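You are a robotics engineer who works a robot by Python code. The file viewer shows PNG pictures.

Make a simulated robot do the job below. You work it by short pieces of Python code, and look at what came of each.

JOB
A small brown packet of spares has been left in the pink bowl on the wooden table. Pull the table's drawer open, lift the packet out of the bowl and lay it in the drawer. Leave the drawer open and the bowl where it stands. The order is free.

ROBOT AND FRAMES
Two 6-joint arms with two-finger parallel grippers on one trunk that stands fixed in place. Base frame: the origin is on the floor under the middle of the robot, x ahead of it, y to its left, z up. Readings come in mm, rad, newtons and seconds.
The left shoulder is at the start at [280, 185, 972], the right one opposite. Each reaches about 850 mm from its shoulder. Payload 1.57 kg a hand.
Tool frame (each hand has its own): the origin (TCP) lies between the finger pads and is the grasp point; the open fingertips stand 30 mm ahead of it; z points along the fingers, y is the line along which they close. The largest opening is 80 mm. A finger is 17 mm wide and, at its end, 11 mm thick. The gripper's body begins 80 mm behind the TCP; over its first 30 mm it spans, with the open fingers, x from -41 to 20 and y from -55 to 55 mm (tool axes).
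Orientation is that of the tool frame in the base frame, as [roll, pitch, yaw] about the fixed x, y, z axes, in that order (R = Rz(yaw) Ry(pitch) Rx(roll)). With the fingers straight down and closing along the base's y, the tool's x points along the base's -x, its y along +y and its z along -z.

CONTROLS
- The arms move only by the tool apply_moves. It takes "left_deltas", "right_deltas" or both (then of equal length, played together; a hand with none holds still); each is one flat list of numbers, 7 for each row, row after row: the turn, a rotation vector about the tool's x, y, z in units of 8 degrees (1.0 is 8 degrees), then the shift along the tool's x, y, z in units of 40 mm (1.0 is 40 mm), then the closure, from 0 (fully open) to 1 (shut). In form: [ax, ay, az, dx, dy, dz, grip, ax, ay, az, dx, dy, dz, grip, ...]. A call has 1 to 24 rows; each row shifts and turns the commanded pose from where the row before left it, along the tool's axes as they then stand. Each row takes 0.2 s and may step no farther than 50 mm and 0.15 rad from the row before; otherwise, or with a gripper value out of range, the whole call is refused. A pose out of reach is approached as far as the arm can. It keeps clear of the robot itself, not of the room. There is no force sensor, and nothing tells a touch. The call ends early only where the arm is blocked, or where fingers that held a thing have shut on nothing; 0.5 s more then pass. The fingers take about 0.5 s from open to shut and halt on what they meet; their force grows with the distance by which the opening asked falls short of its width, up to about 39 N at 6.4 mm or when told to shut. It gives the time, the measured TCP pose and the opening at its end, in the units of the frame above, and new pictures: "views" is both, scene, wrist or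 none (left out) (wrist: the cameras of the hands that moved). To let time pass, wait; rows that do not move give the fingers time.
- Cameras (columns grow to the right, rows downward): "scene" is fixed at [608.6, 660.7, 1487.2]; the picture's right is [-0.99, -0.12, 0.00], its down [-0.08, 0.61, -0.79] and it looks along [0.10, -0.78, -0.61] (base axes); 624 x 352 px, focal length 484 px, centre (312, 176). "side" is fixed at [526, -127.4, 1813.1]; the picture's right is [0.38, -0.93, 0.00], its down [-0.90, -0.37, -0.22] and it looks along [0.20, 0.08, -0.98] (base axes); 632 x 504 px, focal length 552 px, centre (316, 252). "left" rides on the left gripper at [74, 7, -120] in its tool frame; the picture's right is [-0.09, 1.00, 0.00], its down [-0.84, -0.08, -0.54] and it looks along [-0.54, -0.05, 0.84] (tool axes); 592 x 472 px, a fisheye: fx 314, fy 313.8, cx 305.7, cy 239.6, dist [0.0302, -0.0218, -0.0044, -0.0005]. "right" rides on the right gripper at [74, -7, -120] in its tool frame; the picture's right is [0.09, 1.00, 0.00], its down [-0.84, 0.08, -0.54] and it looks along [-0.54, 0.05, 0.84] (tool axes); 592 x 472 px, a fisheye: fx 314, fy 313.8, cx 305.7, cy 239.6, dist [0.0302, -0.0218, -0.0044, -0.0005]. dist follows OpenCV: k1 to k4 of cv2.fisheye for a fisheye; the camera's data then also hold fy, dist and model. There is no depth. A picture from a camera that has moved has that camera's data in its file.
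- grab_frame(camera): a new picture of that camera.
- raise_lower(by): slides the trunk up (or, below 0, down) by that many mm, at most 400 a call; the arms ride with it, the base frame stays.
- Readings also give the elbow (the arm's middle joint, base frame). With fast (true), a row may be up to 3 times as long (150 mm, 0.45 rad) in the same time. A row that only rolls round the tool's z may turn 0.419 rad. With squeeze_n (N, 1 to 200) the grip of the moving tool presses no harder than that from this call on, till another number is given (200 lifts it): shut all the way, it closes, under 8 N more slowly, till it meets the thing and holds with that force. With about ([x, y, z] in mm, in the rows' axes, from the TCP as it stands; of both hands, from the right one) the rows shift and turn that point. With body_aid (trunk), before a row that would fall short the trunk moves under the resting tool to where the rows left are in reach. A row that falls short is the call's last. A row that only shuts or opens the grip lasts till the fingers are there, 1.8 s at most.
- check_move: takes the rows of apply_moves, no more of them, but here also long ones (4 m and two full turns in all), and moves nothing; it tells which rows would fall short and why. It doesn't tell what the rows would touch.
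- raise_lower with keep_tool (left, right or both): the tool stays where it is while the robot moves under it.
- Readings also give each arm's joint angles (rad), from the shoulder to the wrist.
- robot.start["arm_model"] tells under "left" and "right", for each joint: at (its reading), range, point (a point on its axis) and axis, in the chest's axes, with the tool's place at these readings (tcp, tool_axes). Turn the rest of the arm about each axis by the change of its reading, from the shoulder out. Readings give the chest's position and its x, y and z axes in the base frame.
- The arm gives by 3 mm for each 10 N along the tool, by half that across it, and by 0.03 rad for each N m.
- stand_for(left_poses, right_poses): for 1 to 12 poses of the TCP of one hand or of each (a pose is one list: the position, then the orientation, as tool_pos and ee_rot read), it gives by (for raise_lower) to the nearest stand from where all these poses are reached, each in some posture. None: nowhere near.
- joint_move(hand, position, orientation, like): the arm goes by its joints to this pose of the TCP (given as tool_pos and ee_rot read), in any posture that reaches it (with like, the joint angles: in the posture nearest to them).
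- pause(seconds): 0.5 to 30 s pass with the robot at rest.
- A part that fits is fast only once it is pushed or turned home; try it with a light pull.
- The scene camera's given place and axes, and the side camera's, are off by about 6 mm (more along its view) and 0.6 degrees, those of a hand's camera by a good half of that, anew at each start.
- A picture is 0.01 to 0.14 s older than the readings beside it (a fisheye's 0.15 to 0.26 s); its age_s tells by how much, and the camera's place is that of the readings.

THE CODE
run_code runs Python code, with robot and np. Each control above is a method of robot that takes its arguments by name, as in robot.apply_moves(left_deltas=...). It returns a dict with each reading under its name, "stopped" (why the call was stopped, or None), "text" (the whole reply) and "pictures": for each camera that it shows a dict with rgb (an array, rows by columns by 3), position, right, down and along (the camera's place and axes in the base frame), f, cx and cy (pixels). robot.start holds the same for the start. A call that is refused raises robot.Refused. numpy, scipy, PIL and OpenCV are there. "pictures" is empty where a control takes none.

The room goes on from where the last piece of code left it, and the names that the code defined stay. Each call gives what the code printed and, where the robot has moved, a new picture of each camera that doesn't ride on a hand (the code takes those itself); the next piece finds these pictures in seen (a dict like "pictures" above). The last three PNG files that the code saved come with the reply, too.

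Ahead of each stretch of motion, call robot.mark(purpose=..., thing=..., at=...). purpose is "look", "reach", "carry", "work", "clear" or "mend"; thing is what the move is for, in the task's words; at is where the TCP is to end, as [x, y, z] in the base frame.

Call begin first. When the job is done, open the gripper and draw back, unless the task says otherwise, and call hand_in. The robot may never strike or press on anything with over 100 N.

Request:
begin()

```text
The code runs in /workdir/runs/start0.
t: 0.0
left_tool_pos: [606.4, 137.4, 1086.4]
left_ee_rot: [3.142, -0.002, -3.139]
left_opening: 80.0
left_joint angles: [-0.145, 0.003, 0.0, 1.651, 0.0, 1.487, 0.147]
left_elbow: [312.0, 178.9, 1301.4]
right_tool_pos: [513.7, -301.1, 1071.5]
right_ee_rot: [3.141, -0.001, 3.141]
right_opening: 79.9
right_joint angles: [0.461, -0.209, 0.0, 1.918, 0.0, 1.433, -0.461]
right_elbow: [249.5, -169.0, 1301.3]
trunk travel left (down, up): [-567.0, 423.0]
chest position: [279.9, -0.1, 971.3]
chest axes: [[1.0, 0.0, -0.0001], [0.0, 1.0, 0.0], [0.0001, 0.0, 1.0]]
at 0 s; pictures: scene, side
```

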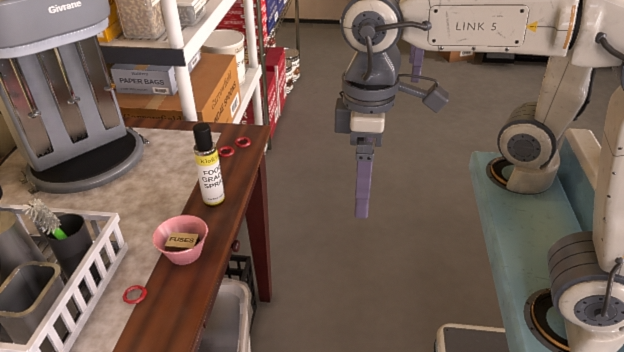

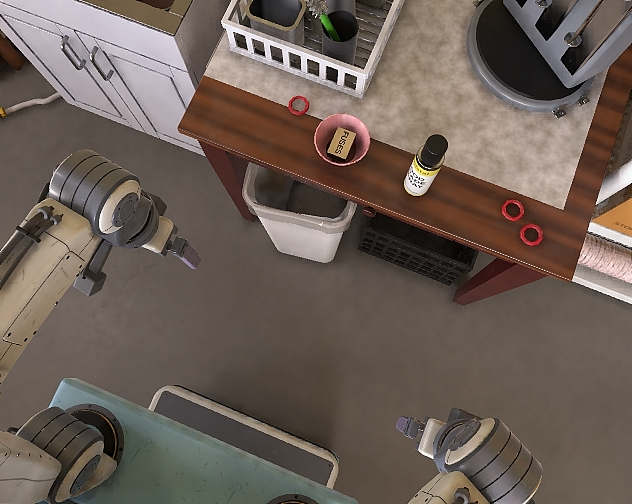

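```python
from PIL import Image
import cv2, json
print(robot.start.keys())
print(robot.start['arm_model'])
P={}
for c in ['scene','side','left','right']:
    r=robot.grab_frame(camera=c)
    p=r['pictures'][c]; P[c]=p
    print(c,{k:v for k,v in p.items() if k!='rgb'})
    Image.fromarray(p['rgb']).save(f'{c}0.png')
def crop(p,box,s,name):
    im=Image.fromarray(p['rgb']).crop(box); im=im.resize((im.width*s,im.height*s),Image.BICUBIC); im.save(name)
crop(P['scene'],(100,100,300,352),5,'a.png')
crop(P['side'],(270,80,470,280),5,'b.png')
Image.fromarray(np.hstack([P['left']['rgb'],P['right']['rgb']])).save('c.png')
```

```text
dict_keys(['stopped', 'text', 't', 'left_tool_pos', 'left_ee_rot', 'left_opening', 'left_joint angles', 'left_elbow', 'right_tool_pos', 'right_ee_rot', 'right_opening', 'right_joint angles', 'right_elbow', 'trunk travel left (down, up)', 'chest position', 'chest axes', 'pictures', 'arm_model'])
{'left': {'at': [-0.14504, 0.00314, 0.0, 1.65143, 0.00017, 1.48789, 0.14626], 'range': [[-1.95477, 1.95477], [-0.31416, 2.70526], [0.0, 0.0], [0.03491, 2.56563], [-2.86234, 2.86234], [-2.00713, 2.00713], [-3.00197, 3.00197]], 'point': [[-0.1, 185.0, -99.9], [-0.1, 185.0, 0.1], [0.2, 185.0, 98.7], [36.0, 179.7, 328.6], [130.9, 165.9, 356.2], [326.3, 137.3, 339.6], [326.3, 137.3, 269.6]], 'axis': [[-0.0001, 0.0, 1.0], [0.1445, 0.9895, 0.0], [0.0, 0.0, 0.0], [0.1445, 0.9895, 0.0], [-0.986, 0.144, 0.0836], [0.1445, 0.9895, -0.0001], [0.0007, 0.0, 1.0]], 'slides': [False, False, False, False, False, False, False], 'tcp': [326.1, 137.3, 114.6], 'tool_axes': [[-1.0, -0.0012, 0.0007], [-0.0012, 1.0, 0.0], [-0.0007, 0.0, -1.0]]}, 'right': {'at': [0.46147, -0.20892, 0.0, 1.91724, 0.0, 1.43309, -0.46147], 'range': [[-1.95477, 1.95477], [-0.31416, 2.70526], [0.0, 0.0], [0.03491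, 2.56563], [-2.86234, 2.86234], [-2.00713, 2.00713], [-3.00197, 3.00197]], 'point': [[-0.1, -185.0, -99.9], [-0.1, -185.0, 0.1], [-18.4, -175.9, 96.6], [-30.0, -170.1, 328.9], [57.0, -213.4, 351.3], [232.8, -300.8, 324.1], [232.8, -300.8, 254.1]], 'axis': [[0.0001, 0.0, -1.0], [0.4452, 0.8954, 0.0], [0.0, 0.0, 0.0], [0.4452, 0.8954, 0.0], [0.887, -0.441, -0.1371], [0.4452, 0.8954, 0.0], [0.0002, -0.0001, -1.0]], 'slides': [False, False, False, False, False, False, False], 'tcp': [232.8, -300.8, 99.1], 'tool_axes': [[-1.0, 0.0, -0.0002], [0.0, 1.0, -0.0001], [0.0002, -0.0001, -1.0]]}}
scene {'position': array([ 608.6,  660.7, 1487.2]), 'right': array([-0.9924, -0.1232,  0.    ]), 'down': array([-0.0756,  0.6091, -0.7895]), 'along': array([ 0.0973, -0.7834, -0.6138]), 'f': 483.6, 'cx': 312.0, 'cy': 176.0, 'age_s': 0.111}
side {'position': array([ 526. , -127.4, 1813.1]), 'right': array([ 0.3753, -0.9269,  0.    ]), 'down': array([-0.9047, -0.3663, -0.2178]), 'along': array([ 0.2018,  0.0817, -0.976 ]), 'f': 551.5, 'cx': 316.0, 'cy': 252.0, 'age_s': 0.099}
left {'position': array([ 532.1,  144.1, 1206.1]), 'right': array([ 0.0914,  0.9959, -0.0012]), 'down': array([ 0.8372, -0.0762,  0.5417]), 'along': array([ 0.5393, -0.0506, -0.8407]), 'f': 314.0, 'cx': 305.7, 'cy': 239.6, 'fy': 313.8, 'dist': array([ 0.0302, -0.0218, -0.0044, -0.0005]), 'model': 'fisheye', 'age_s': 0.228}
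right {'position': array([ 439.7, -307.7, 1191.1]), 'right': array([-9.120e-02,  9.958e-01, -2.000e-04]), 'down': array([0.8371, 0.0768, 0.5417]), 'along': array([ 0.5395,  0.0493, -0.8406]), 'f': 314.0, 'cx': 305.7, 'cy': 239.6, 'fy': 313.8, 'dist': array([ 0.0302, -0.0218, -0.0044, -0.0005]), 'model': 'fisheye', 'age_s': 0.258}
at 0 s; pictures: a.png, b.png, c.png
```

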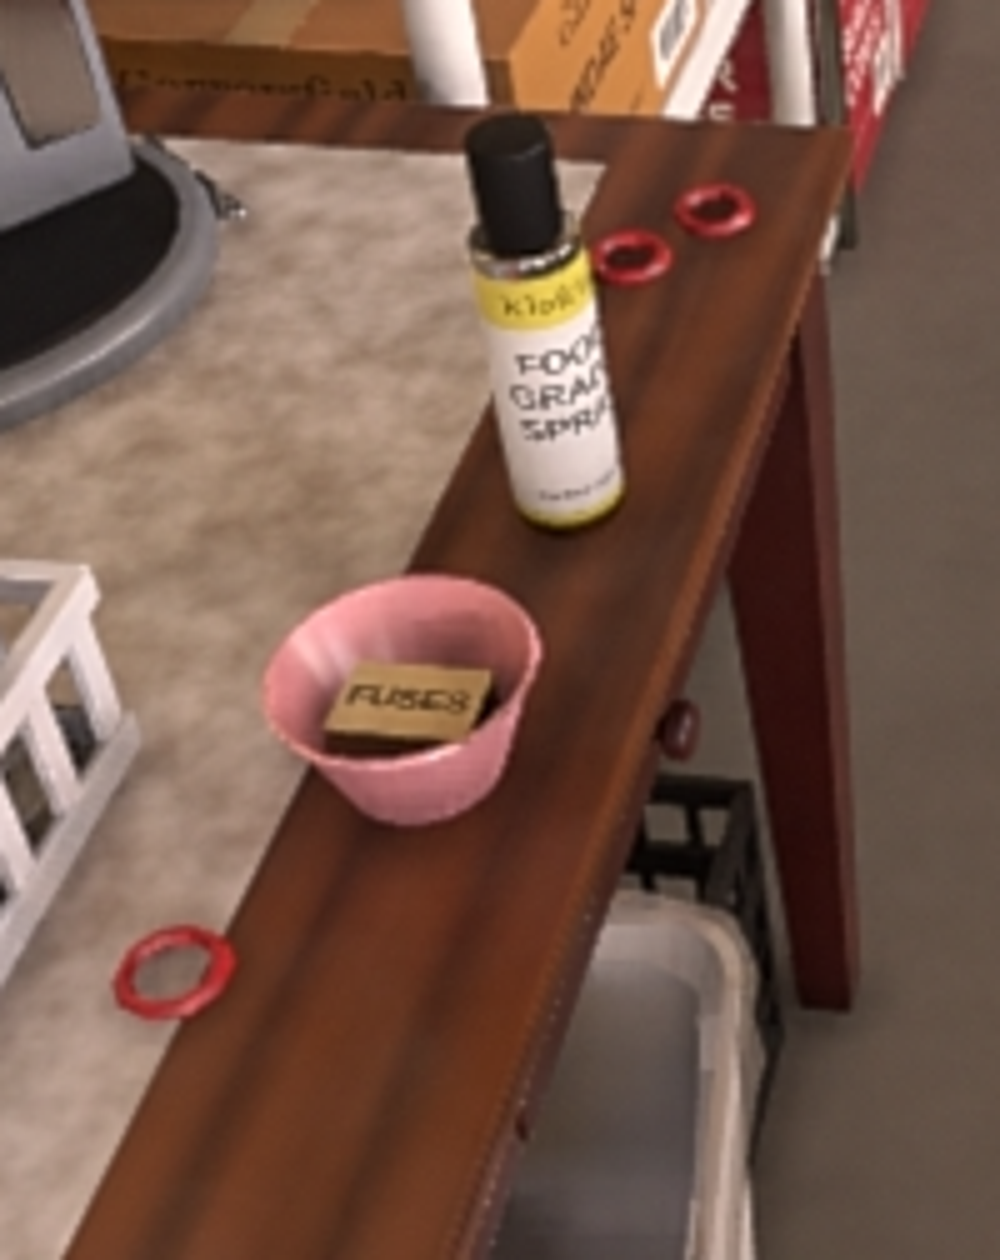

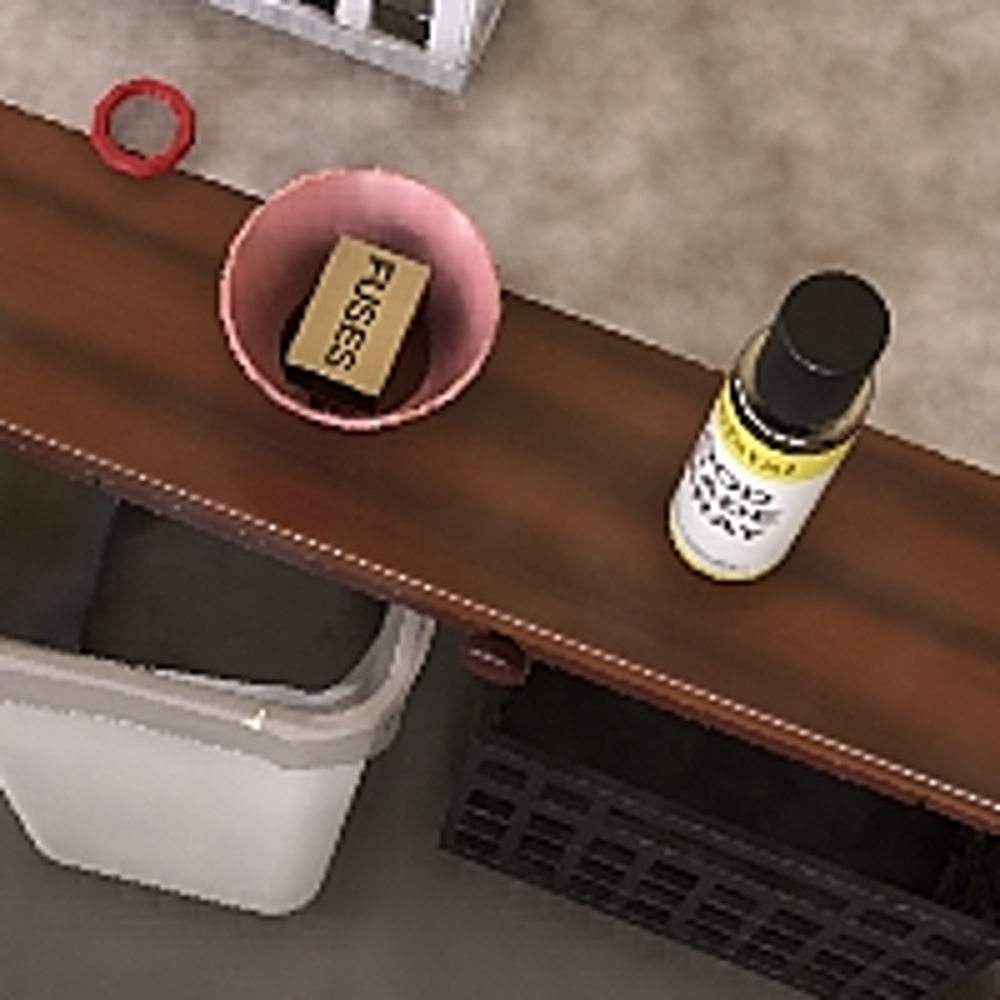

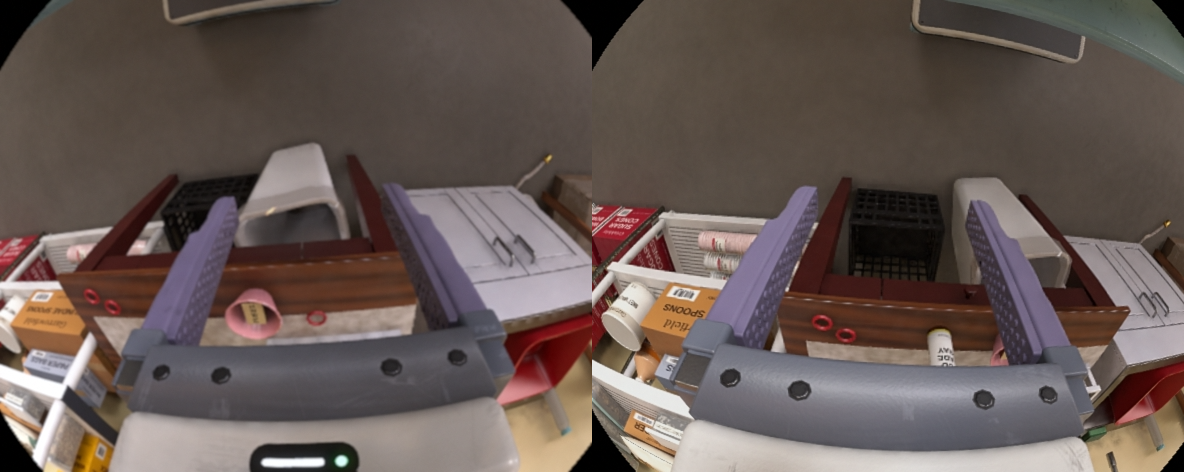

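```python
from scipy.spatial.transform import Rotation as Rot, Slerp
np.set_printoptions(precision=3,suppress=True)
def ray(p,u,v):
    if p.get('model')=='fisheye':
        K=np.array([[p['f'],0,p['cx']],[0,p['fy'],p['cy']],[0,0,1]])
        x,y=cv2.fisheye.undistortPoints(np.array([[[u,v]]],float),K,np.array(p['dist']))[0,0]
    else:
        x=(u-p['cx'])/p['f'];y=(v-p['cy'])/p['f']
    d=np.array(p['right'])*x+np.array(p['down'])*y+np.array(p['along'])
    return np.array(p['position'],float),d/np.linalg.norm(d)
def proj(p,X):
    X=np.array(X,float)-p['position']; c=np.array([X@p['right'],X@p['down'],X@p['along']])
    if p.get('model')=='fisheye':
        r=np.hypot(c[0],c[1]); th=np.arctan2(r,c[2]); k=p['dist']
        td=th*(1+k[0]*th**2+k[1]*th**4+k[2]*th**6+k[3]*th**8)
        return np.array([p['cx']+p['f']*td*c[0]/r,p['cy']+p['fy']*td*c[1]/r])
    return np.array([p['cx']+p['f']*c[0]/c[2],p['cy']+p['f']*c[1]/c[2]])
def tri(*obs):
    A=np.zeros((3,3));b=np.zeros(3);R=[ray(*o) for o in obs]
    for o,d in R:
        M=np.eye(3)-np.outer(d,d);A+=M;b+=M@o
    X=np.linalg.solve(A,b)
    return X,np.array([np.linalg.norm(np.cross(X-o,d)) for o,d in R])
def onz(p,u,v,z):
    o,d=ray(p,u,v);return o+d*(z-o[2])/d[2]
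S=P['scene'];D=P['side']
a=lambda x,y:(S,100+x/5-.5,100+y/5-.5)
b=lambda x,y:(D,270+x/5-.5,80+y/5-.5)
for n,o in dict(knob=(a(680,730),b(495,660)),ring=(a(174,971),b(144,125)),
  p1=(a(362,662),b(432,265)),p2=(a(493,671),b(379,396)),p3=(a(462,741),b(285,361)),p4=(a(324,729),b(340,235)),
  bowl=(a(403,670),b(360,298)),cap=(a(508,138),b(835,322)),
  corner=(a(850,128),(D,573,279)),ring2=(a(714,209),(D,531.5,234.5)),ring3=(a(632,256),(D,512.5,209.5))).items():
    print(n,*tri(*o))
crop(P['right'],(180,230,550,370),4,'a.png')
crop(P['left'],(60,200,430,350),4,'b.png')
crop(P['side'],(160,60,620,330),3,'c.png')
```

```text
knob [ 886.127 -103.149  666.656] [2.735 2.735]
ring [1023.268  115.63   744.178] [5.05 5.05]
p1 [993.675 -23.172 777.316] [5.703 5.703]
p2 [935.296 -23.61  777.68 ] [3.638 3.638]
p3 [935.164  16.708 777.877] [3.476 3.476]
p4 [993.734  16.235 777.159] [4.093 4.093]
bowl [964.056  -3.356 794.71 ] [3.733 3.733]
cap [ 951.585 -173.287  943.39 ] [3.709 3.709]
corner [ 886.023 -530.09   732.983] [3.658 3.658]
ring2 [ 940.602 -424.756  740.801] [2.54 2.54]
ring3 [ 974.324 -373.206  742.368] [3.714 3.714]
at 0 s; pictures: a.png, b.png, c.png
```

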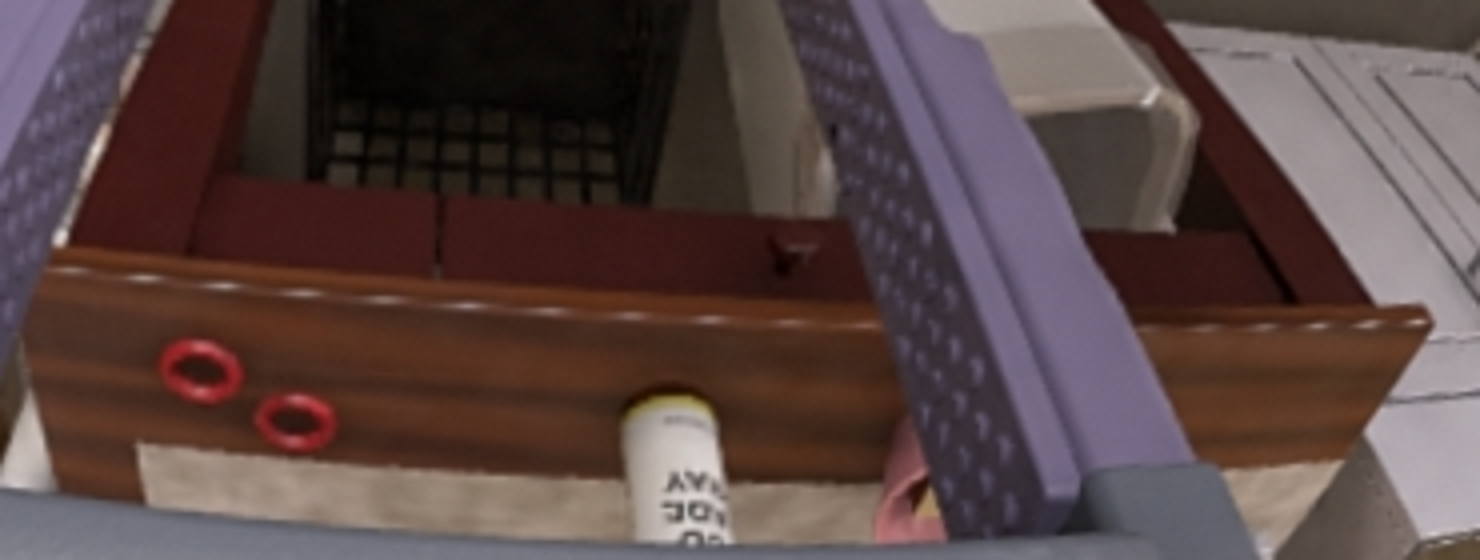

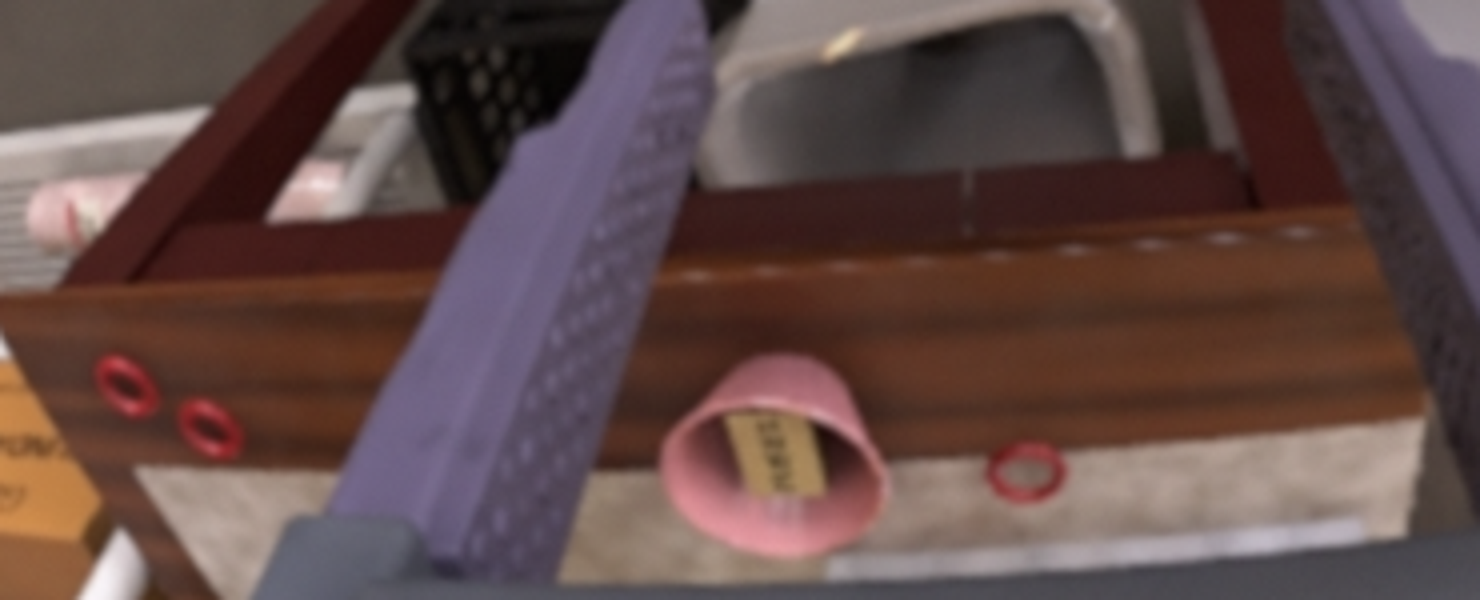

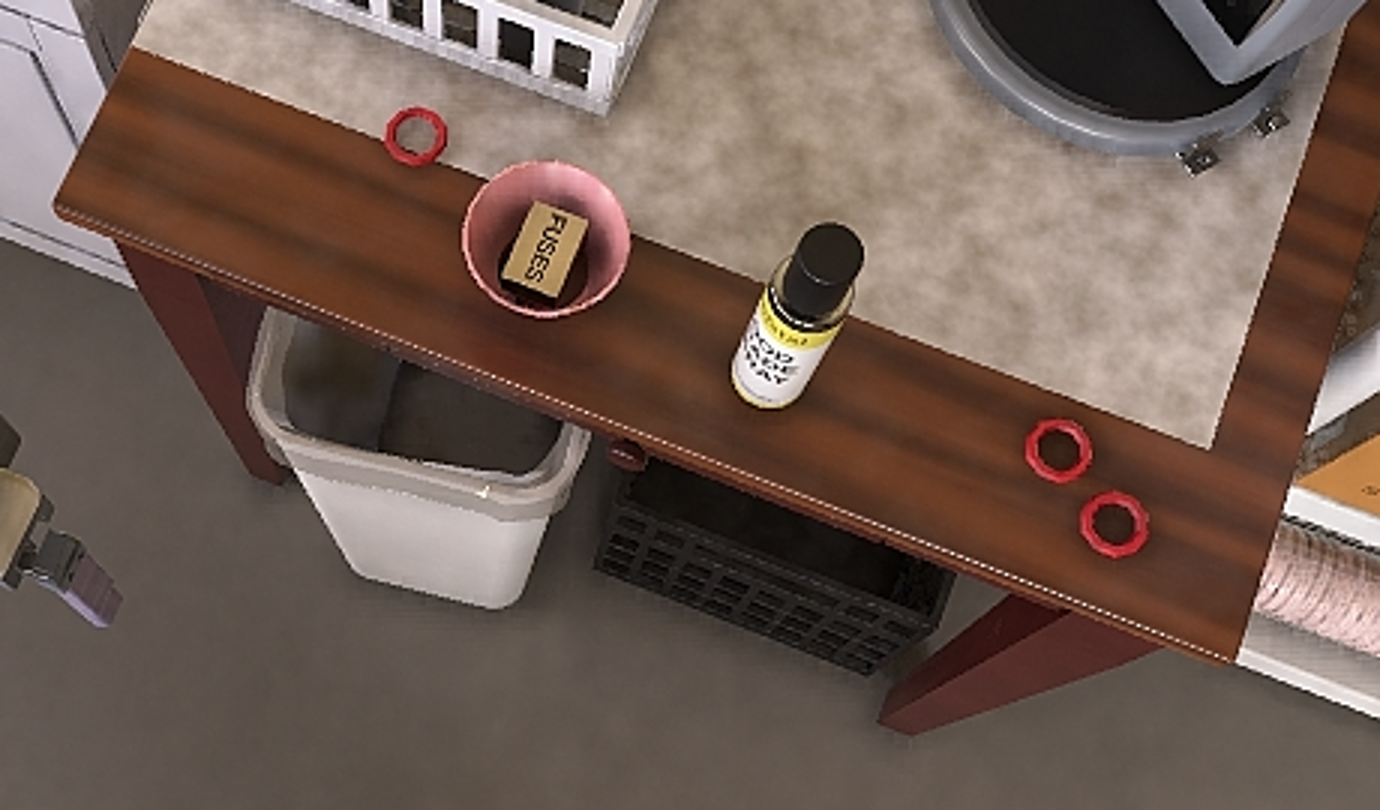

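```python
from scipy.optimize import least_squares
L0=P['left'];R0=P['right']
A=lambda x,y:('scene',100+x/5-.5,100+y/5-.5)
B=lambda x,y:('side',270+x/5-.5,80+y/5-.5)
B3=lambda x,y:('side',160+x/3-.5,60+y/3-.5)
RR=lambda x,y:('right',180+x/4-.5,230+y/4-.5)
LL=lambda x,y:('left',60+x/4-.5,200+y/4-.5)
OBS=dict(knob=[A(680,730),B(495,660),RR(796,243)],
 ring=[A(174,971),B(144,125),LL(1027,472)],
 ring2=[A(714,209),B3(1114,524),LL(127,386),RR(202,371)],
 ring3=[A(632,256),B3(1058,451),LL(211,428),RR(296,421)],
 p1=[A(362,662),B(432,265),LL(752,496)],p2=[A(493,671),B(379,396),LL(725,415)],p3=[A(462,741),B(285,361)],p4=[A(324,729),B(340,235),LL(825,494)],
 cornerR=[A(850,128),B3(1238,660),RR(45,268)],cornerL=[B3(54,205),RR(1432,320)],
 matR=[A(606,162),B3(1212,449),RR(138,444),LL(133,466)],matL=[B3(135,47),LL(1423,418)],
 cap=[A(508,138),B(835,322)])
def adj(p,x):
    q=dict(p);Rm=Rot.from_rotvec(x[3:]).as_matrix()
    q['position']=np.array(p['position'])+x[:3]
    for k in('right','down','along'):q[k]=Rm@np.array(p[k])
    return q
cams=['scene','side','left','right'];names=list(OBS)
X0=np.concatenate([tri(*[(P[c],u,v) for c,u,v in OBS[n]])[0] for n in names])
def res(x):
    C={c:adj(P[c],x[6*i:6*i+6]) for i,c in enumerate(cams)};r=[]
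    for i,c in enumerate(cams):
        s=1 if i<2 else .55
        r+=list(x[6*i:6*i+3]/(4.5*s))+list(x[6*i+3:6*i+6]/(0.007*s))
    for j,n in enumerate(names):
        for c,u,v in OBS[n]: r+=list((proj(C[c],x[24+3*j:27+3*j])-[u,v])/.6)
    return np.array(r)
sol=least_squares(res,np.r_[np.zeros(24),X0],x_scale='jac')
print(sol.cost,sol.x[:24].reshape(4,6))
C={c:adj(P[c],sol.x[6*i:6*i+6]) for i,c in enumerate(cams)}
for j,n in enumerate(names):print(n,sol.x[24+3*j:27+3*j])
print(res(sol.x)[24:])
crop(P['right'],(355,275,405,315),20,'a.png')
crop(P['side'],(350,195,390,230),20,'b.png')
crop(P['scene'],(220,230,255,265),20,'c.png')
```

```text
68.09725640651929 [[ 2.956  2.043  3.124  0.004 -0.008  0.002]
 [ 0.24  -2.282 -5.04   0.004 -0.004  0.005]
 [ 1.279 -0.213 -0.647 -0.001 -0.001  0.001]
 [-2.245  0.285  1.227 -0.002  0.004  0.001]]
knob [893.806 -99.474 665.662]
ring [1029.499  120.016  744.814]
ring2 [ 948.531 -420.933  741.068]
ring3 [ 982.537 -370.514  741.355]
p1 [1000.139  -18.882  778.483]
p2 [941.873 -19.709 778.272]
p3 [941.67   20.529 778.258]
p4 [1000.107   20.052  778.487]
cornerR [ 891.76  -515.648  736.937]
cornerL [888.498 337.761 734.827]
matR [1024.184 -466.404  737.43 ]
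matL [1021.357  336.209  737.115]
cap [ 957.351 -169.54   944.107]
[ 0.787  0.387  0.544 -0.589  0.233  0.102 -0.324  0.192 -0.086  0.816
 -0.073  0.617  0.457 -0.213  2.479  0.231  0.121 -0.078  2.882 -0.634
 -0.102 -0.069  2.175  0.265 -0.275 -0.047  2.673 -0.738 -1.306 -0.514
 -0.417  1.224 -0.058 -0.056  0.214 -0.004  0.059 -0.316  0.004 -0.134
  0.435  0.156  0.14  -0.437  0.104 -0.391  0.328 -0.058  0.604 -0.316
 -0.199  0.776 -5.285 -1.937 -7.066  0.883 -0.635  0.425 -0.788  0.582
 -0.005 -0.234  1.452  0.673  1.989 -0.531  0.211  0.363 -0.498 -0.279
 -0.602 -0.144 -0.138 -0.055 -0.032  0.114]
at 0 s; pictures: a.png, b.png, c.png
```

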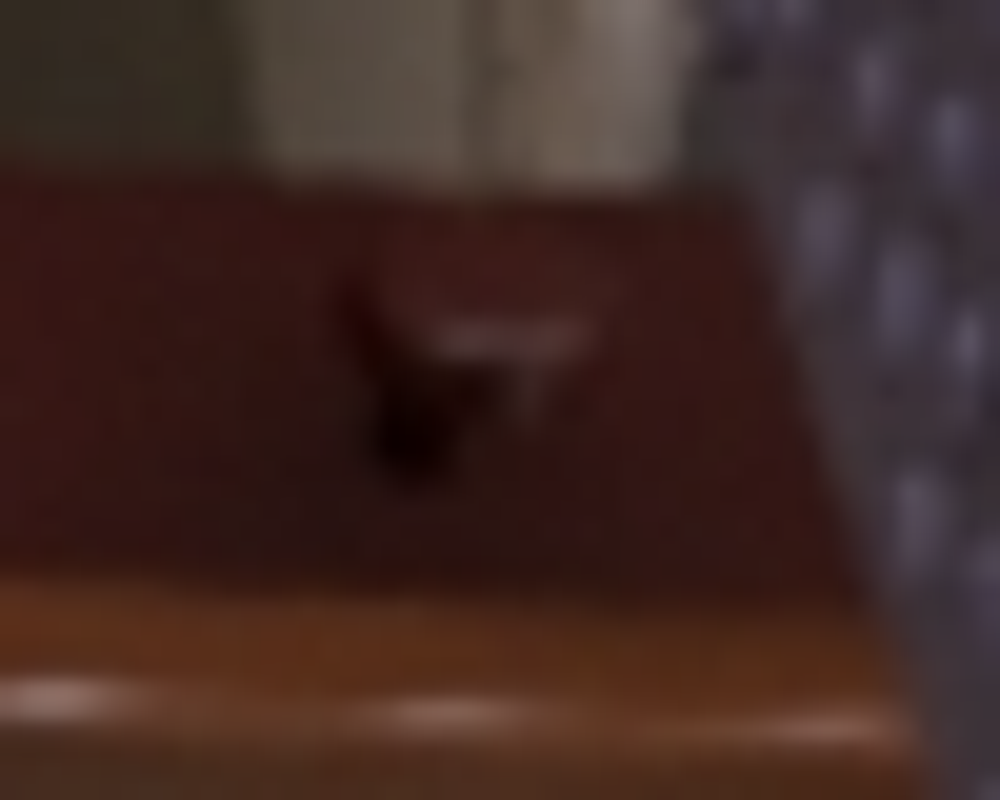

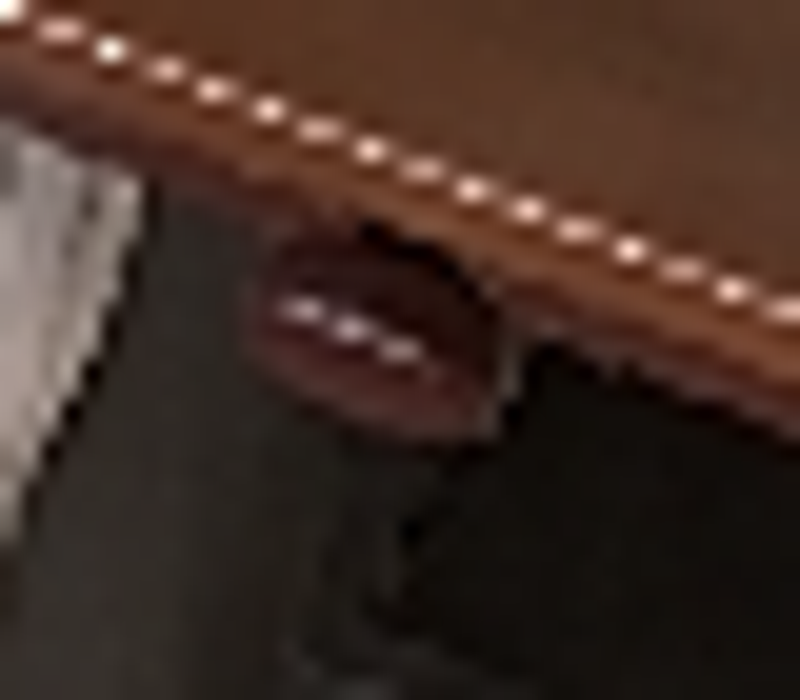

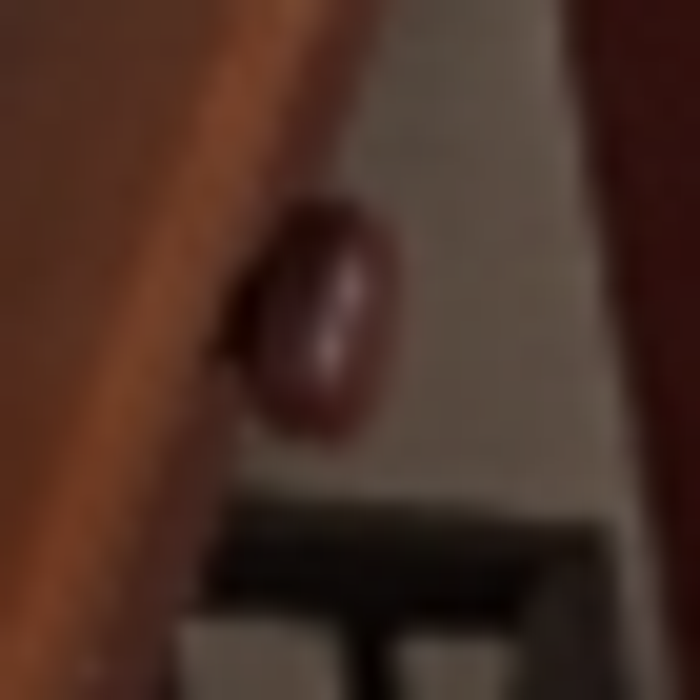

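```python
OBS['cornerR']=OBS['cornerR'][:2]
sol=least_squares(res,np.r_[np.zeros(24),X0],x_scale='jac')
print(sol.cost,sol.x[:24].reshape(4,6))
CAL={c:sol.x[6*i:6*i+6] for i,c in enumerate(cams)}
C={c:adj(P[c],sol.x[6*i:6*i+6]) for i,c in enumerate(cams)}
for j,n in enumerate(names):print(n,sol.x[24+3*j:27+3*j])
def onx(p,u,v,x):
    o,d=ray(p,u,v);return o+d*(x-o[0])/d[0]
cc=lambda o:(C[o[0]],o[1],o[2])
for xx in(905,915,925):
  print(xx,[onx(*cc(o),xx) for o in (RR(441,197),RR(437,277),LL(968,168),LL(969,236),RR(783,262))])
print('table lower edge',onx(*cc(RR(437,280)),891))
print('apron lower edge side', [onx(*cc(B(x,y)),xx) for x,y in[(250,547)] for xx in (905,915,925)])
print('rim',[onz(*cc(B(x,y)),797) for x,y in[(220,300),(500,295),(360,166),(360,431)]])
print('rim',[onz(*cc(A(x,y)),797) for x,y in[(263,695),(543,650),(420,575),(370,763)]])
print('can',[onz(*cc(B(x,y)),740) for x,y in[(668,520),(720,582)]])
```

```text
7.588381412996344 [[ 2.671  0.622  3.686  0.001 -0.005  0.001]
 [-0.049  0.026 -0.613 -0.    -0.001  0.005]
 [-0.046 -1.212  0.439 -0.003 -0.001 -0.001]
 [-0.747  1.016 -1.368  0.     0.002  0.001]]
knob [ 889.131 -100.82   671.463]
ring [1025.141  117.652  748.243]
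ring2 [ 943.701 -420.168  746.386]
ring3 [ 977.583 -370.118  746.489]
p1 [995.971 -20.71  782.053]
p2 [937.846 -21.451 782.011]
p3 [937.627  18.584 781.868]
p4 [995.922  18.121 782.019]
cornerR [ 888.995 -525.249  738.262]
cornerL [884.554 334.007 739.47 ]
matR [1019.298 -465.792  742.398]
matL [1015.934  332.236  741.902]
cap [ 953.883 -170.699  947.638]
905 [array([ 905.   , -300.226,  632.422]), array([ 905.   , -299.716,  699.474]), array([905.   ,  96.466, 632.638]), array([905.   ,  97.965, 695.543]), array([ 905.   , -104.28 ,  670.824])]
915 [array([ 915.   , -300.088,  620.464]), array([ 915.   , -299.567,  688.955]), array([915.   ,  95.221, 617.25 ]), array([915.   ,  96.76 , 681.841]), array([915.   , -99.937, 659.689])]
925 [array([ 925.   , -299.949,  608.506]), array([ 925.   , -299.417,  678.435]), array([925.   ,  93.976, 601.862]), array([925.   ,  95.556, 668.14 ]), array([925.   , -95.594, 648.555])]
table lower edge [ 891.    -299.832  716.458]
apron lower edge side [array([905.   ,  19.546, 640.714]), array([915.   ,  23.422, 609.801]), array([925.   ,  27.298, 578.887])]
rim [array([944.998,  49.81 , 797.   ]), array([989.052, -51.833, 797.   ]), array([1019.486,   19.931,  797.   ]), array([914.943, -21.777, 797.   ])]
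rim [array([1018.913,   17.31 ,  797.   ]), array([914.62 , -21.193, 797.   ]), array([979.885, -59.109, 797.   ]), array([963.24 ,  47.867, 797.   ])]
can [array([ 948.77 , -146.999,  740.   ]), array([ 931.827, -175.892,  740.   ])]
at 0 s; pictures: none, as the robot has not moved
```

```python
def Rt(tilt,yaw=0):
    # fingers down, leaned forward by tilt deg
    return Rot.from_euler('z',yaw,degrees=True)*Rot.from_euler('y',-tilt,degrees=True)*Rot.from_matrix(np.diag([-1.,1,-1]))
last=robot.start
def pose(h,r=None):
    r=r or last
    return np.array(r[h+'_tool_pos'],float),Rot.from_euler('xyz',r[h+'_ee_rot'])
def rows(p0,R0_,seq):
    out=[];p,R=p0,R0_
    for q,Q,g in seq:
        out+=list((R.inv()*Q).as_rotvec()/np.radians(8))+list(R.inv().apply(np.array(q)-p)/40)+[float(np.clip(g,0,1))]
        p,R=np.array(q,float),Q
    return [float(v) for v in out]
def ease(n,ramp=.3):
    t=(np.arange(n)+.5)/n; v=np.minimum(1,np.minimum(t,1-t)/ramp); v=np.sin(v*np.pi/2); s=np.cumsum(v); return s/s[-1]
def bez(pts,s):
    pts=[np.array(p,float) for p in pts]
    def f(t):
        q=pts
        while len(q)>1:q=[(1-t)*u+t*v for u,v in zip(q,q[1:])]
        return q[0]
    T=np.linspace(0,1,201);X=np.array([f(t) for t in T]);l=np.r_[0,np.cumsum(np.linalg.norm(np.diff(X,axis=0),axis=1))]
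    if l[-1]<1e-6:return [pts[0] for _ in s]
    return [f(np.interp(k*l[-1],l,T)) for k in s]
def path(pts,Ra,Rb,g0,g1,n,rot_end=1.):
    s=ease(n);sl=Slerp([0,1],Rot.concatenate([Ra,Rb]))
    return [(q,sl(min(1,k/rot_end)),g0+(g1-g0)*min(1,k/rot_end)) for q,k in zip(bez(pts,s),s)]
def lim(r):
    r=np.array(r).reshape(-1,7);return len(r),np.linalg.norm(r[:,:3],axis=1).max()*np.radians(8),np.linalg.norm(r[:,3:6],axis=1).max()*40
knob=np.array([889,-101,671.])
pr,Rr=pose('right');pl,Rl=pose('left')
for t in (50,60,70,80,90):
    R=Rt(t);z=R.apply([0,0,1]);g=knob-18*z
    seq=[(g-70*z,R,0),(g,R,0),(g-[150,0,0],R,0),(g-[200,0,0],R,0),(g-[240,0,0],R,0),(g-[240,0,0]-40*z,R,0)]
    print(t,robot.check_move(right_deltas=rows(pr,Rr,seq))['text'])
for t in (20,24,27,30,35):
    R=Rt(t);z=R.apply([0,0,1]);g=np.array([967,-1,772])-18*z
    seq=[(g-90*z,R,0),(g,R,0),(g+[0,0,70],R,0),(g+[-170,0,70],R,0),(g+[-170,0,-115],R,0)]
    print(t,robot.check_move(left_deltas=rows(pl,Rl,seq))['text'])
crop(P['scene'],(310,0,470,230),5,'a.png')
crop(P['side'],(40,130,220,310),5,'b.png')
crop(P['side'],(380,390,560,504),6,'c.png')
```

```text
50 right hand would fall short: row 1, 2, 3, 5, 6 (row 1: the arm can't take that pose from this posture; short by 191.0 mm and 0.332 rad; the last pose is in reach with the trunk moved by 100.0 mm; with body_aid the robot looks for a place from which the rows are in reach)
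60 right hand would fall short: row 6 (row 6: joint 3 at its end (1 is at the shoulder); short by 35.0 mm and 0.0 rad; the last pose is in reach with the trunk moved by 50.0 mm; with body_aid the robot looks for a place from which the rows are in reach)
70 right hand would fall short: row 1, 2, 3, 4, 5, 6 (row 1: the arm can't take that pose from this posture; short by 265.0 mm and 0.628 rad; the last pose is in reach with the trunk moved by 50.0 mm; with body_aid the robot looks for a place from which the rows are in reach)
80 right hand would fall short: row 1, 2, 3, 4, 5, 6 (row 1: the arm can't take that pose from this posture; short by 294.0 mm and 0.785 rad; the last pose is in reach with the trunk moved by 50.0 mm; with body_aid the robot looks for a place from which the rows are in reach)
90 right hand would fall short: row 1, 2, 3, 4, 5, 6 (row 1: joint 3 at its end (1 is at the shoulder); short by 323.0 mm and 0.942 rad; no clear posture reaches the last pose from here; it does with the tool turned by [0.0, 0.0, -0.262] rad about the base axes; with body_aid the robot looks for a place from which the rows are in reach)
20 left hand would fall short: row 2, 3 (row 2: the arm is stretched; short by 30.0 mm and 0.0 rad; another posture of the arm reaches the last pose; with body_aid the robot looks for a place from which the rows are in reach)
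24 every row is in reach
27 every row is in reach
30 every row is in reach
35 every row is in reach
at 0 s; pictures: scene, side, a.png, b.png, c.png
```

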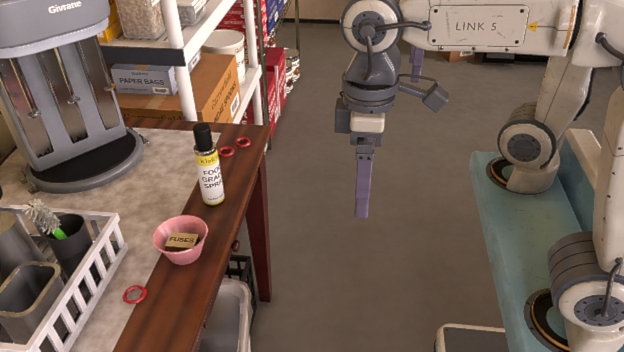

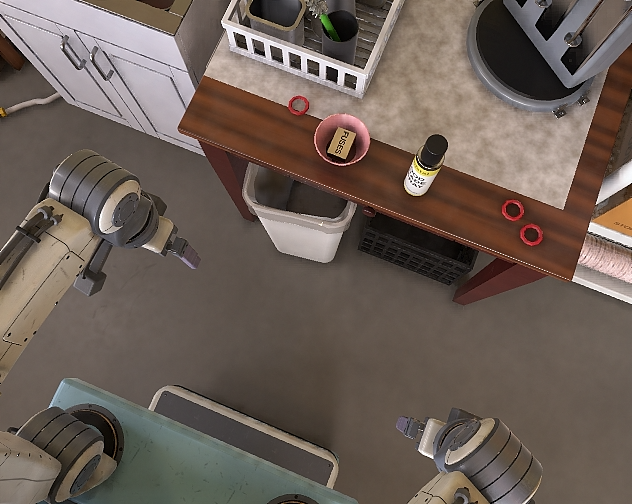

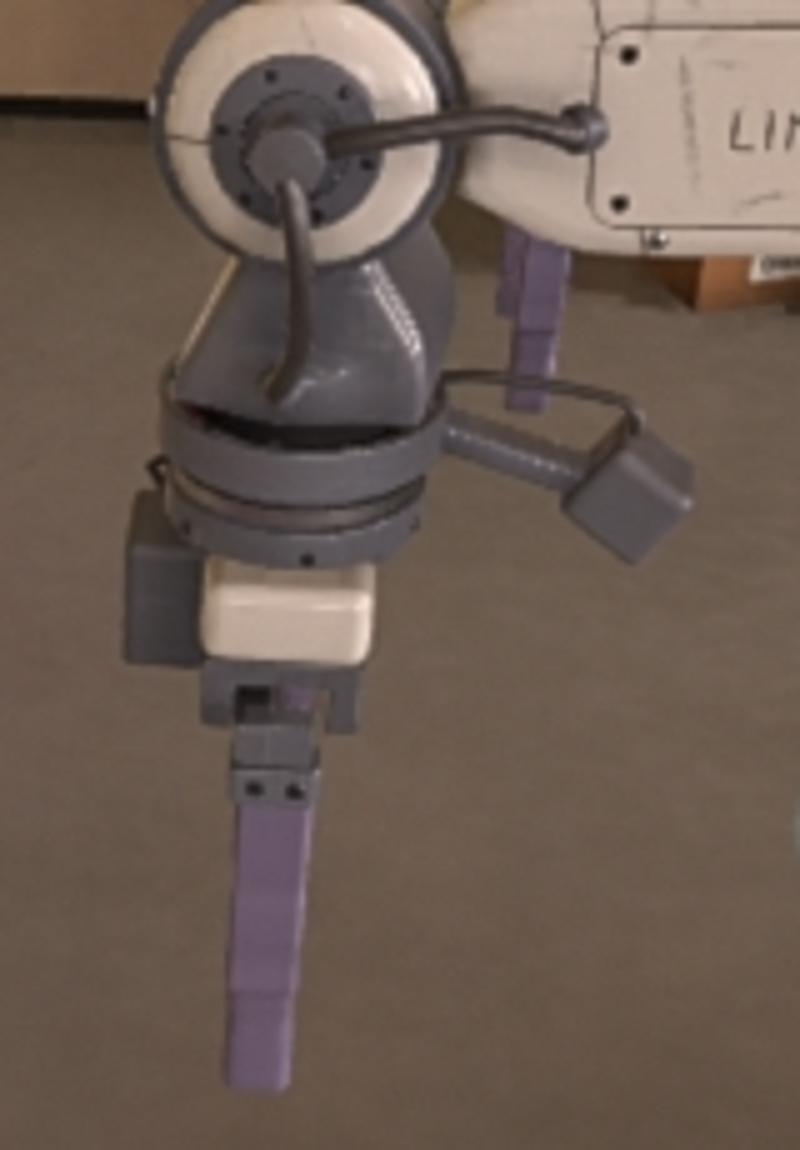

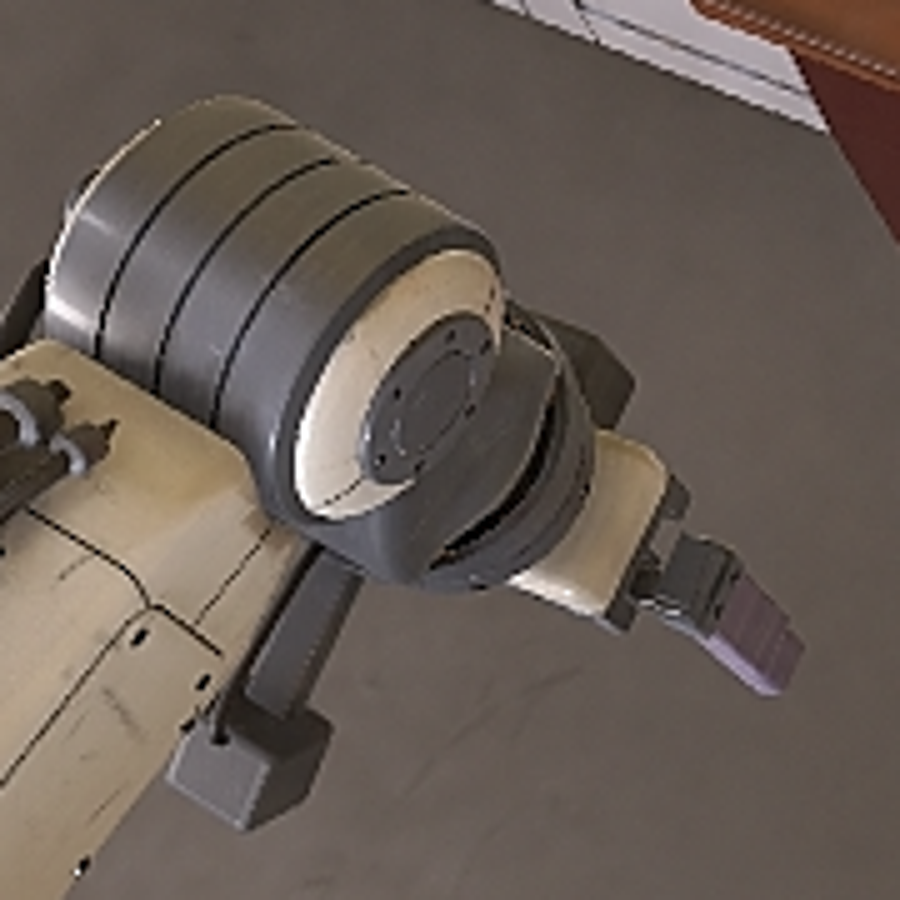

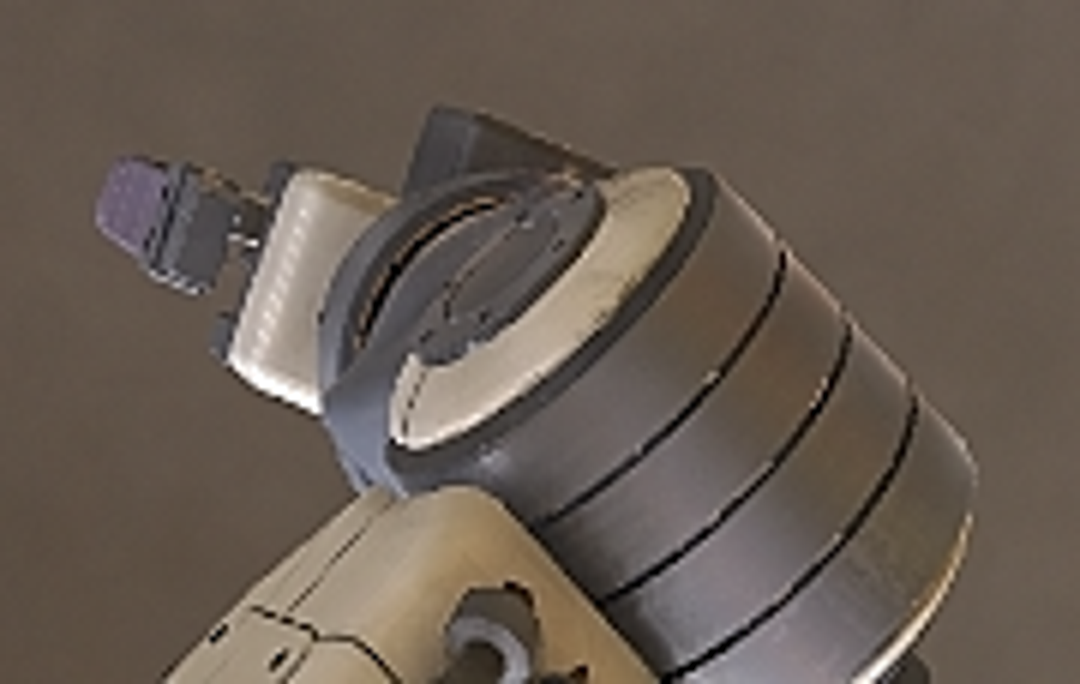

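```python
AM=robot.start['arm_model']
def fk(h,q,full=False):
    m=AM[h];R=np.eye(3);t=np.zeros(3);pts=[]
    for i in range(7):
        ax=np.array(m['axis'][i]);p=np.array(m['point'][i]);pts.append(R@p+t)
        if np.linalg.norm(ax)<.5:continue
        Ri=Rot.from_rotvec(ax/np.linalg.norm(ax)*(q[i]-m['at'][i])).as_matrix()
        t=t+R@(p-Ri@p);R=R@Ri
    c=np.array(last['chest position'])
    out=(c+R@np.array(m['tcp'])+t,Rot.from_matrix(R@np.array(m['tool_axes']).T))
    return out+(np.array(pts)+c,) if full else out
def ik(h,p,R,q0):
    def f(q):
        pp,RR_=fk(h,q);return np.r_[(pp-p),200*(RR_*R.inv()).as_rotvec(),.02*(q-q0)]
    s=least_squares(f,np.array(q0,float));return s.x,np.linalg.norm(s.fun[:6])
for t in (45,50,55,60,70):
    R=Rt(t);z=R.apply([0,0,1]);g=knob-18*z;q=np.array([-.2,1.1,0,1.9,-.3,-.6,.2])
    print(t)
    for p in (g-60*z,g,g-[100,0,0],g-[200,0,0],g-[240,0,0]):
        q,e=ik('right',p,R,q);print(p,q,round(e,2),fk('right',q,True)[2][5])
for t in (27,):
    R=Rt(t);z=R.apply([0,0,1]);g=np.array([967,-1,772])-18*z;q=np.array([-.3,1,0,.8,0,.7,0])
    for p in (g-90*z,g,g+[0,0,70],g+[-170,0,70],g+[-170,0,-115]):
        q,e=ik('left',p,R,q);print(p,q,round(e,2),fk('left',q,True)[2][5])
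print('teal corners',tri((C['scene'],471,152),(C['right'],590,80))[0], [onz(C['side'],66,378,z) for z in (800,850,870)],[onz(C['scene'],471,152,z) for z in (800,850,870)])
print('base',[onz(C['side'],170,386,z) for z in (100,200,300)])
```

```text
45
[ 833.846 -101.     726.154] [-0.21   0.891  0.     1.928  0.328 -0.474 -0.145] 0.0 [ 674.78  -101.018  885.286]
[ 876.272 -101.     683.728] [-0.19   1.063  0.     1.699  0.336 -0.417 -0.174] 0.0 [ 717.206 -101.018  842.86 ]
[ 776.272 -101.     683.728] [-0.244  0.961  0.     2.103  0.265 -0.71  -0.029] 0.0 [ 617.206 -101.016  842.86 ]
[ 676.272 -101.     683.728] [-0.34   0.948  0.     2.437  0.281 -1.017  0.095] 0.0 [ 517.206 -101.014  842.86 ]
[ 636.272 -101.     683.728] [-0.403  0.976  0.     2.554  0.308 -1.151  0.163] 0.0 [ 477.206 -101.013  842.86 ]
50
[ 829.249 -101.     721.137] [-0.219  0.925 -0.     1.981  0.281 -0.644 -0.085] 0.0 [ 656.918 -101.017  865.8  ]
[ 875.211 -101.     682.57 ] [-0.196  1.086  0.     1.741  0.282 -0.566 -0.113] 0.0 [ 702.881 -101.017  827.233]
[ 775.211 -101.     682.57 ] [-0.255  1.002  0.     2.131  0.256 -0.865 -0.003] 0.0 [ 602.881 -101.016  827.233]
[ 675.211 -101.     682.57 ] [-0.36   1.015  0.     2.452  0.296 -1.181  0.122] 0.0 [ 502.881 -101.014  827.233]
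[ 635.211 -101.     682.57 ] [-0.43   1.055  0.     2.562  0.337 -1.315  0.199] 0.0 [ 462.881 -101.012  827.233]
55
[ 825.106 -101.     715.739] [-0.229  0.971  0.     2.018  0.259 -0.812 -0.047] 0.0 [ 640.824 -101.016  844.832]
[ 874.255 -101.     681.324] [-0.202  1.117 -0.     1.77   0.255 -0.712 -0.078] 0.0 [ 689.973 -101.017  810.417]
[ 774.255 -101.     681.324] [-0.265  1.052 -0.     2.148  0.255 -1.016  0.018] 0.0 [ 589.973 -101.015  810.417]
[ 674.255 -101.     681.324] [-0.381  1.088 -0.     2.455  0.318 -1.338  0.15 ] 0.0 [ 489.973 -101.013  810.417]
[ 634.255 -101.     681.324] [-0.459  1.139 -0.     2.558  0.373 -1.47   0.237] 0.0 [ 449.973 -101.012  810.417]
60
[ 821.45 -101.    710.  ] [-0.238  1.029 -0.     2.038  0.249 -0.975 -0.021] 0.0 [ 626.618 -101.016  822.54 ]
[ 873.412 -101.     680.   ] [-0.208  1.157 -0.     1.786  0.239 -0.853 -0.054] 0.0 [ 678.579 -101.016  792.54 ]
[ 773.412 -101.     680.   ] [-0.274  1.109 -0.     2.153  0.258 -1.163  0.035] 0.0 [ 578.579 -101.015  792.54 ]
[ 673.412 -101.     680.   ] [-0.4    1.165 -0.     2.446  0.345 -1.485  0.178] 0.0 [ 478.579 -101.013  792.54 ]
[ 633.412 -101.     680.   ] [-0.487  1.224 -0.     2.542  0.418 -1.612  0.277] 0.0 [ 438.579 -101.011  792.54 ]
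70
[ 815.704 -101.     697.678] [-0.253  1.168  0.     2.03   0.249 -1.276  0.015] 0.0 [ 604.289 -101.015  774.676]
[ 872.086 -101.     677.156] [-0.217  1.254 -0.     1.779  0.227 -1.116 -0.026] 0.0 [ 660.671 -101.016  754.155]
[ 772.086 -101.     677.156] [-0.291  1.235 -0.     2.126  0.276 -1.432  0.063] 0.0 [ 560.671 -101.015  754.155]
[ 672.086 -101.     677.156] [-0.435  1.32  -0.     2.393  0.414 -1.744  0.233] 0.0 [ 460.671 -101.012  754.154]
[ 632.086 -101.     677.156] [-0.538  1.387  0.     2.475  0.525 -1.849  0.359] 0.0 [ 420.67  -101.01   754.154]
[917.969  -1.    868.229] [-0.334  0.921  0.     1.023 -0.217  0.761  0.458] 0.0 [ 815.861   -0.985 1068.726]
[958.828  -1.    788.038] [-0.312  1.21  -0.     0.707 -0.199  0.783  0.421] 0.0 [856.72   -0.987 988.535]
[958.828  -1.    858.038] [-0.312  1.138 -0.     0.618 -0.173  0.942  0.382] 0.0 [ 856.719   -0.989 1058.535]
[788.828  -1.    858.038] [-0.428  0.573  0.     1.736 -0.459  0.44   0.807] 0.0 [ 686.727   -0.97  1058.539]
[788.828  -1.    673.038] [-0.429  0.985  0.     1.726 -1.586  0.19   1.973] 0.0 [686.773  -0.953 873.562]
teal corners [405.693 -85.483 989.856] [array([351.694, 284.457, 800.   ]), array([360.3  , 264.119, 850.   ]), array([363.742, 255.984, 870.   ])] [array([ 345.493, -362.459,  800.   ]), array([ 364.728, -288.367,  850.   ]), array([ 372.422, -258.73 ,  870.   ])]
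base [array([329.551, 267.813, 100.   ]), array([341.02 , 244.736, 200.   ]), array([352.489, 221.659, 300.   ])]
at 0 s; pictures: none, as the robot has not moved
```

```python
Rk=Rt(60);zk=Rk.apply([0,0,1]);gk=knob-18*zk;pre=gk-60*zk
q0=np.array(last['right_joint angles']);q1,_=ik('right',pre,Rk,[-.2,1.1,0,1.9,.3,-.6,0])
seq=[]
for s in ease(18,.25):
    q=q0+(q1-q0)*s;p,R=fk('right',q);seq.append((p,R,.3*s));print(p,p+R.apply([0,0,30]),q[5])
r=rows(pr,Rr,seq);print(lim(r));print(robot.check_move(right_deltas=r)['text'])
```

```text
[ 520.539 -301.475 1065.977] [ 520.9   -301.555 1035.979] 1.4046695700029144
[ 543.149 -302.845 1053.654] [ 544.584 -303.138 1023.69 ] 1.3230953479819227
[ 576.983 -302.71  1034.33 ] [ 580.068 -303.254 1004.494] 1.1981163890200535
[ 616.753 -299.127 1010.009] [ 621.854 -299.871  980.455] 1.0448070000610987
[ 656.447 -291.625  983.554] [ 663.664 -292.484  954.448] 0.8816585560191152
[ 692.918 -280.86   956.706] [ 702.201 -281.76   928.192] 0.7185101119771317
[ 725.73  -267.396  929.667] [ 737.015 -268.293  901.884] 0.5553616679351481
[ 754.536 -251.802  902.65 ] [ 767.749 -252.672  875.73 ] 0.3922132238931644
[ 779.076 -234.624  875.878] [ 794.139 -235.461  849.947] 0.2290647798511809
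[ 799.17  -216.38   849.586] [ 816.    -217.184  824.765] 0.06591633580919698
[ 814.715 -197.541  824.025] [ 833.227 -198.314  800.43 ] -0.0972321082327865
[ 825.677 -178.53   799.451] [ 845.786 -179.264  777.2  ] -0.2603805522747702
[ 832.085 -159.706  776.131] [ 853.701 -160.381  755.339] -0.42352899631675367
[ 834.021 -141.371  754.327] [ 857.052 -141.946  735.112] -0.5866774403587371
[ 831.875 -124.803  735.449] [ 856.146 -125.22   717.82 ] -0.7399868293176921
[ 827.377 -111.879  721.353] [ 852.588 -112.105  705.094] -0.8649657882795607
[ 823.151 -103.759  712.829] [ 848.939 -103.823  697.5  ] -0.9465400103005528
[ 821.45 -101.    710.  ] [ 847.431 -101.     695.   ] -0.9748704402976383
(18, np.float64(0.07227023094213475), np.float64(48.28808301063774))
every row is in reach
at 0 s; pictures: scene, side
```

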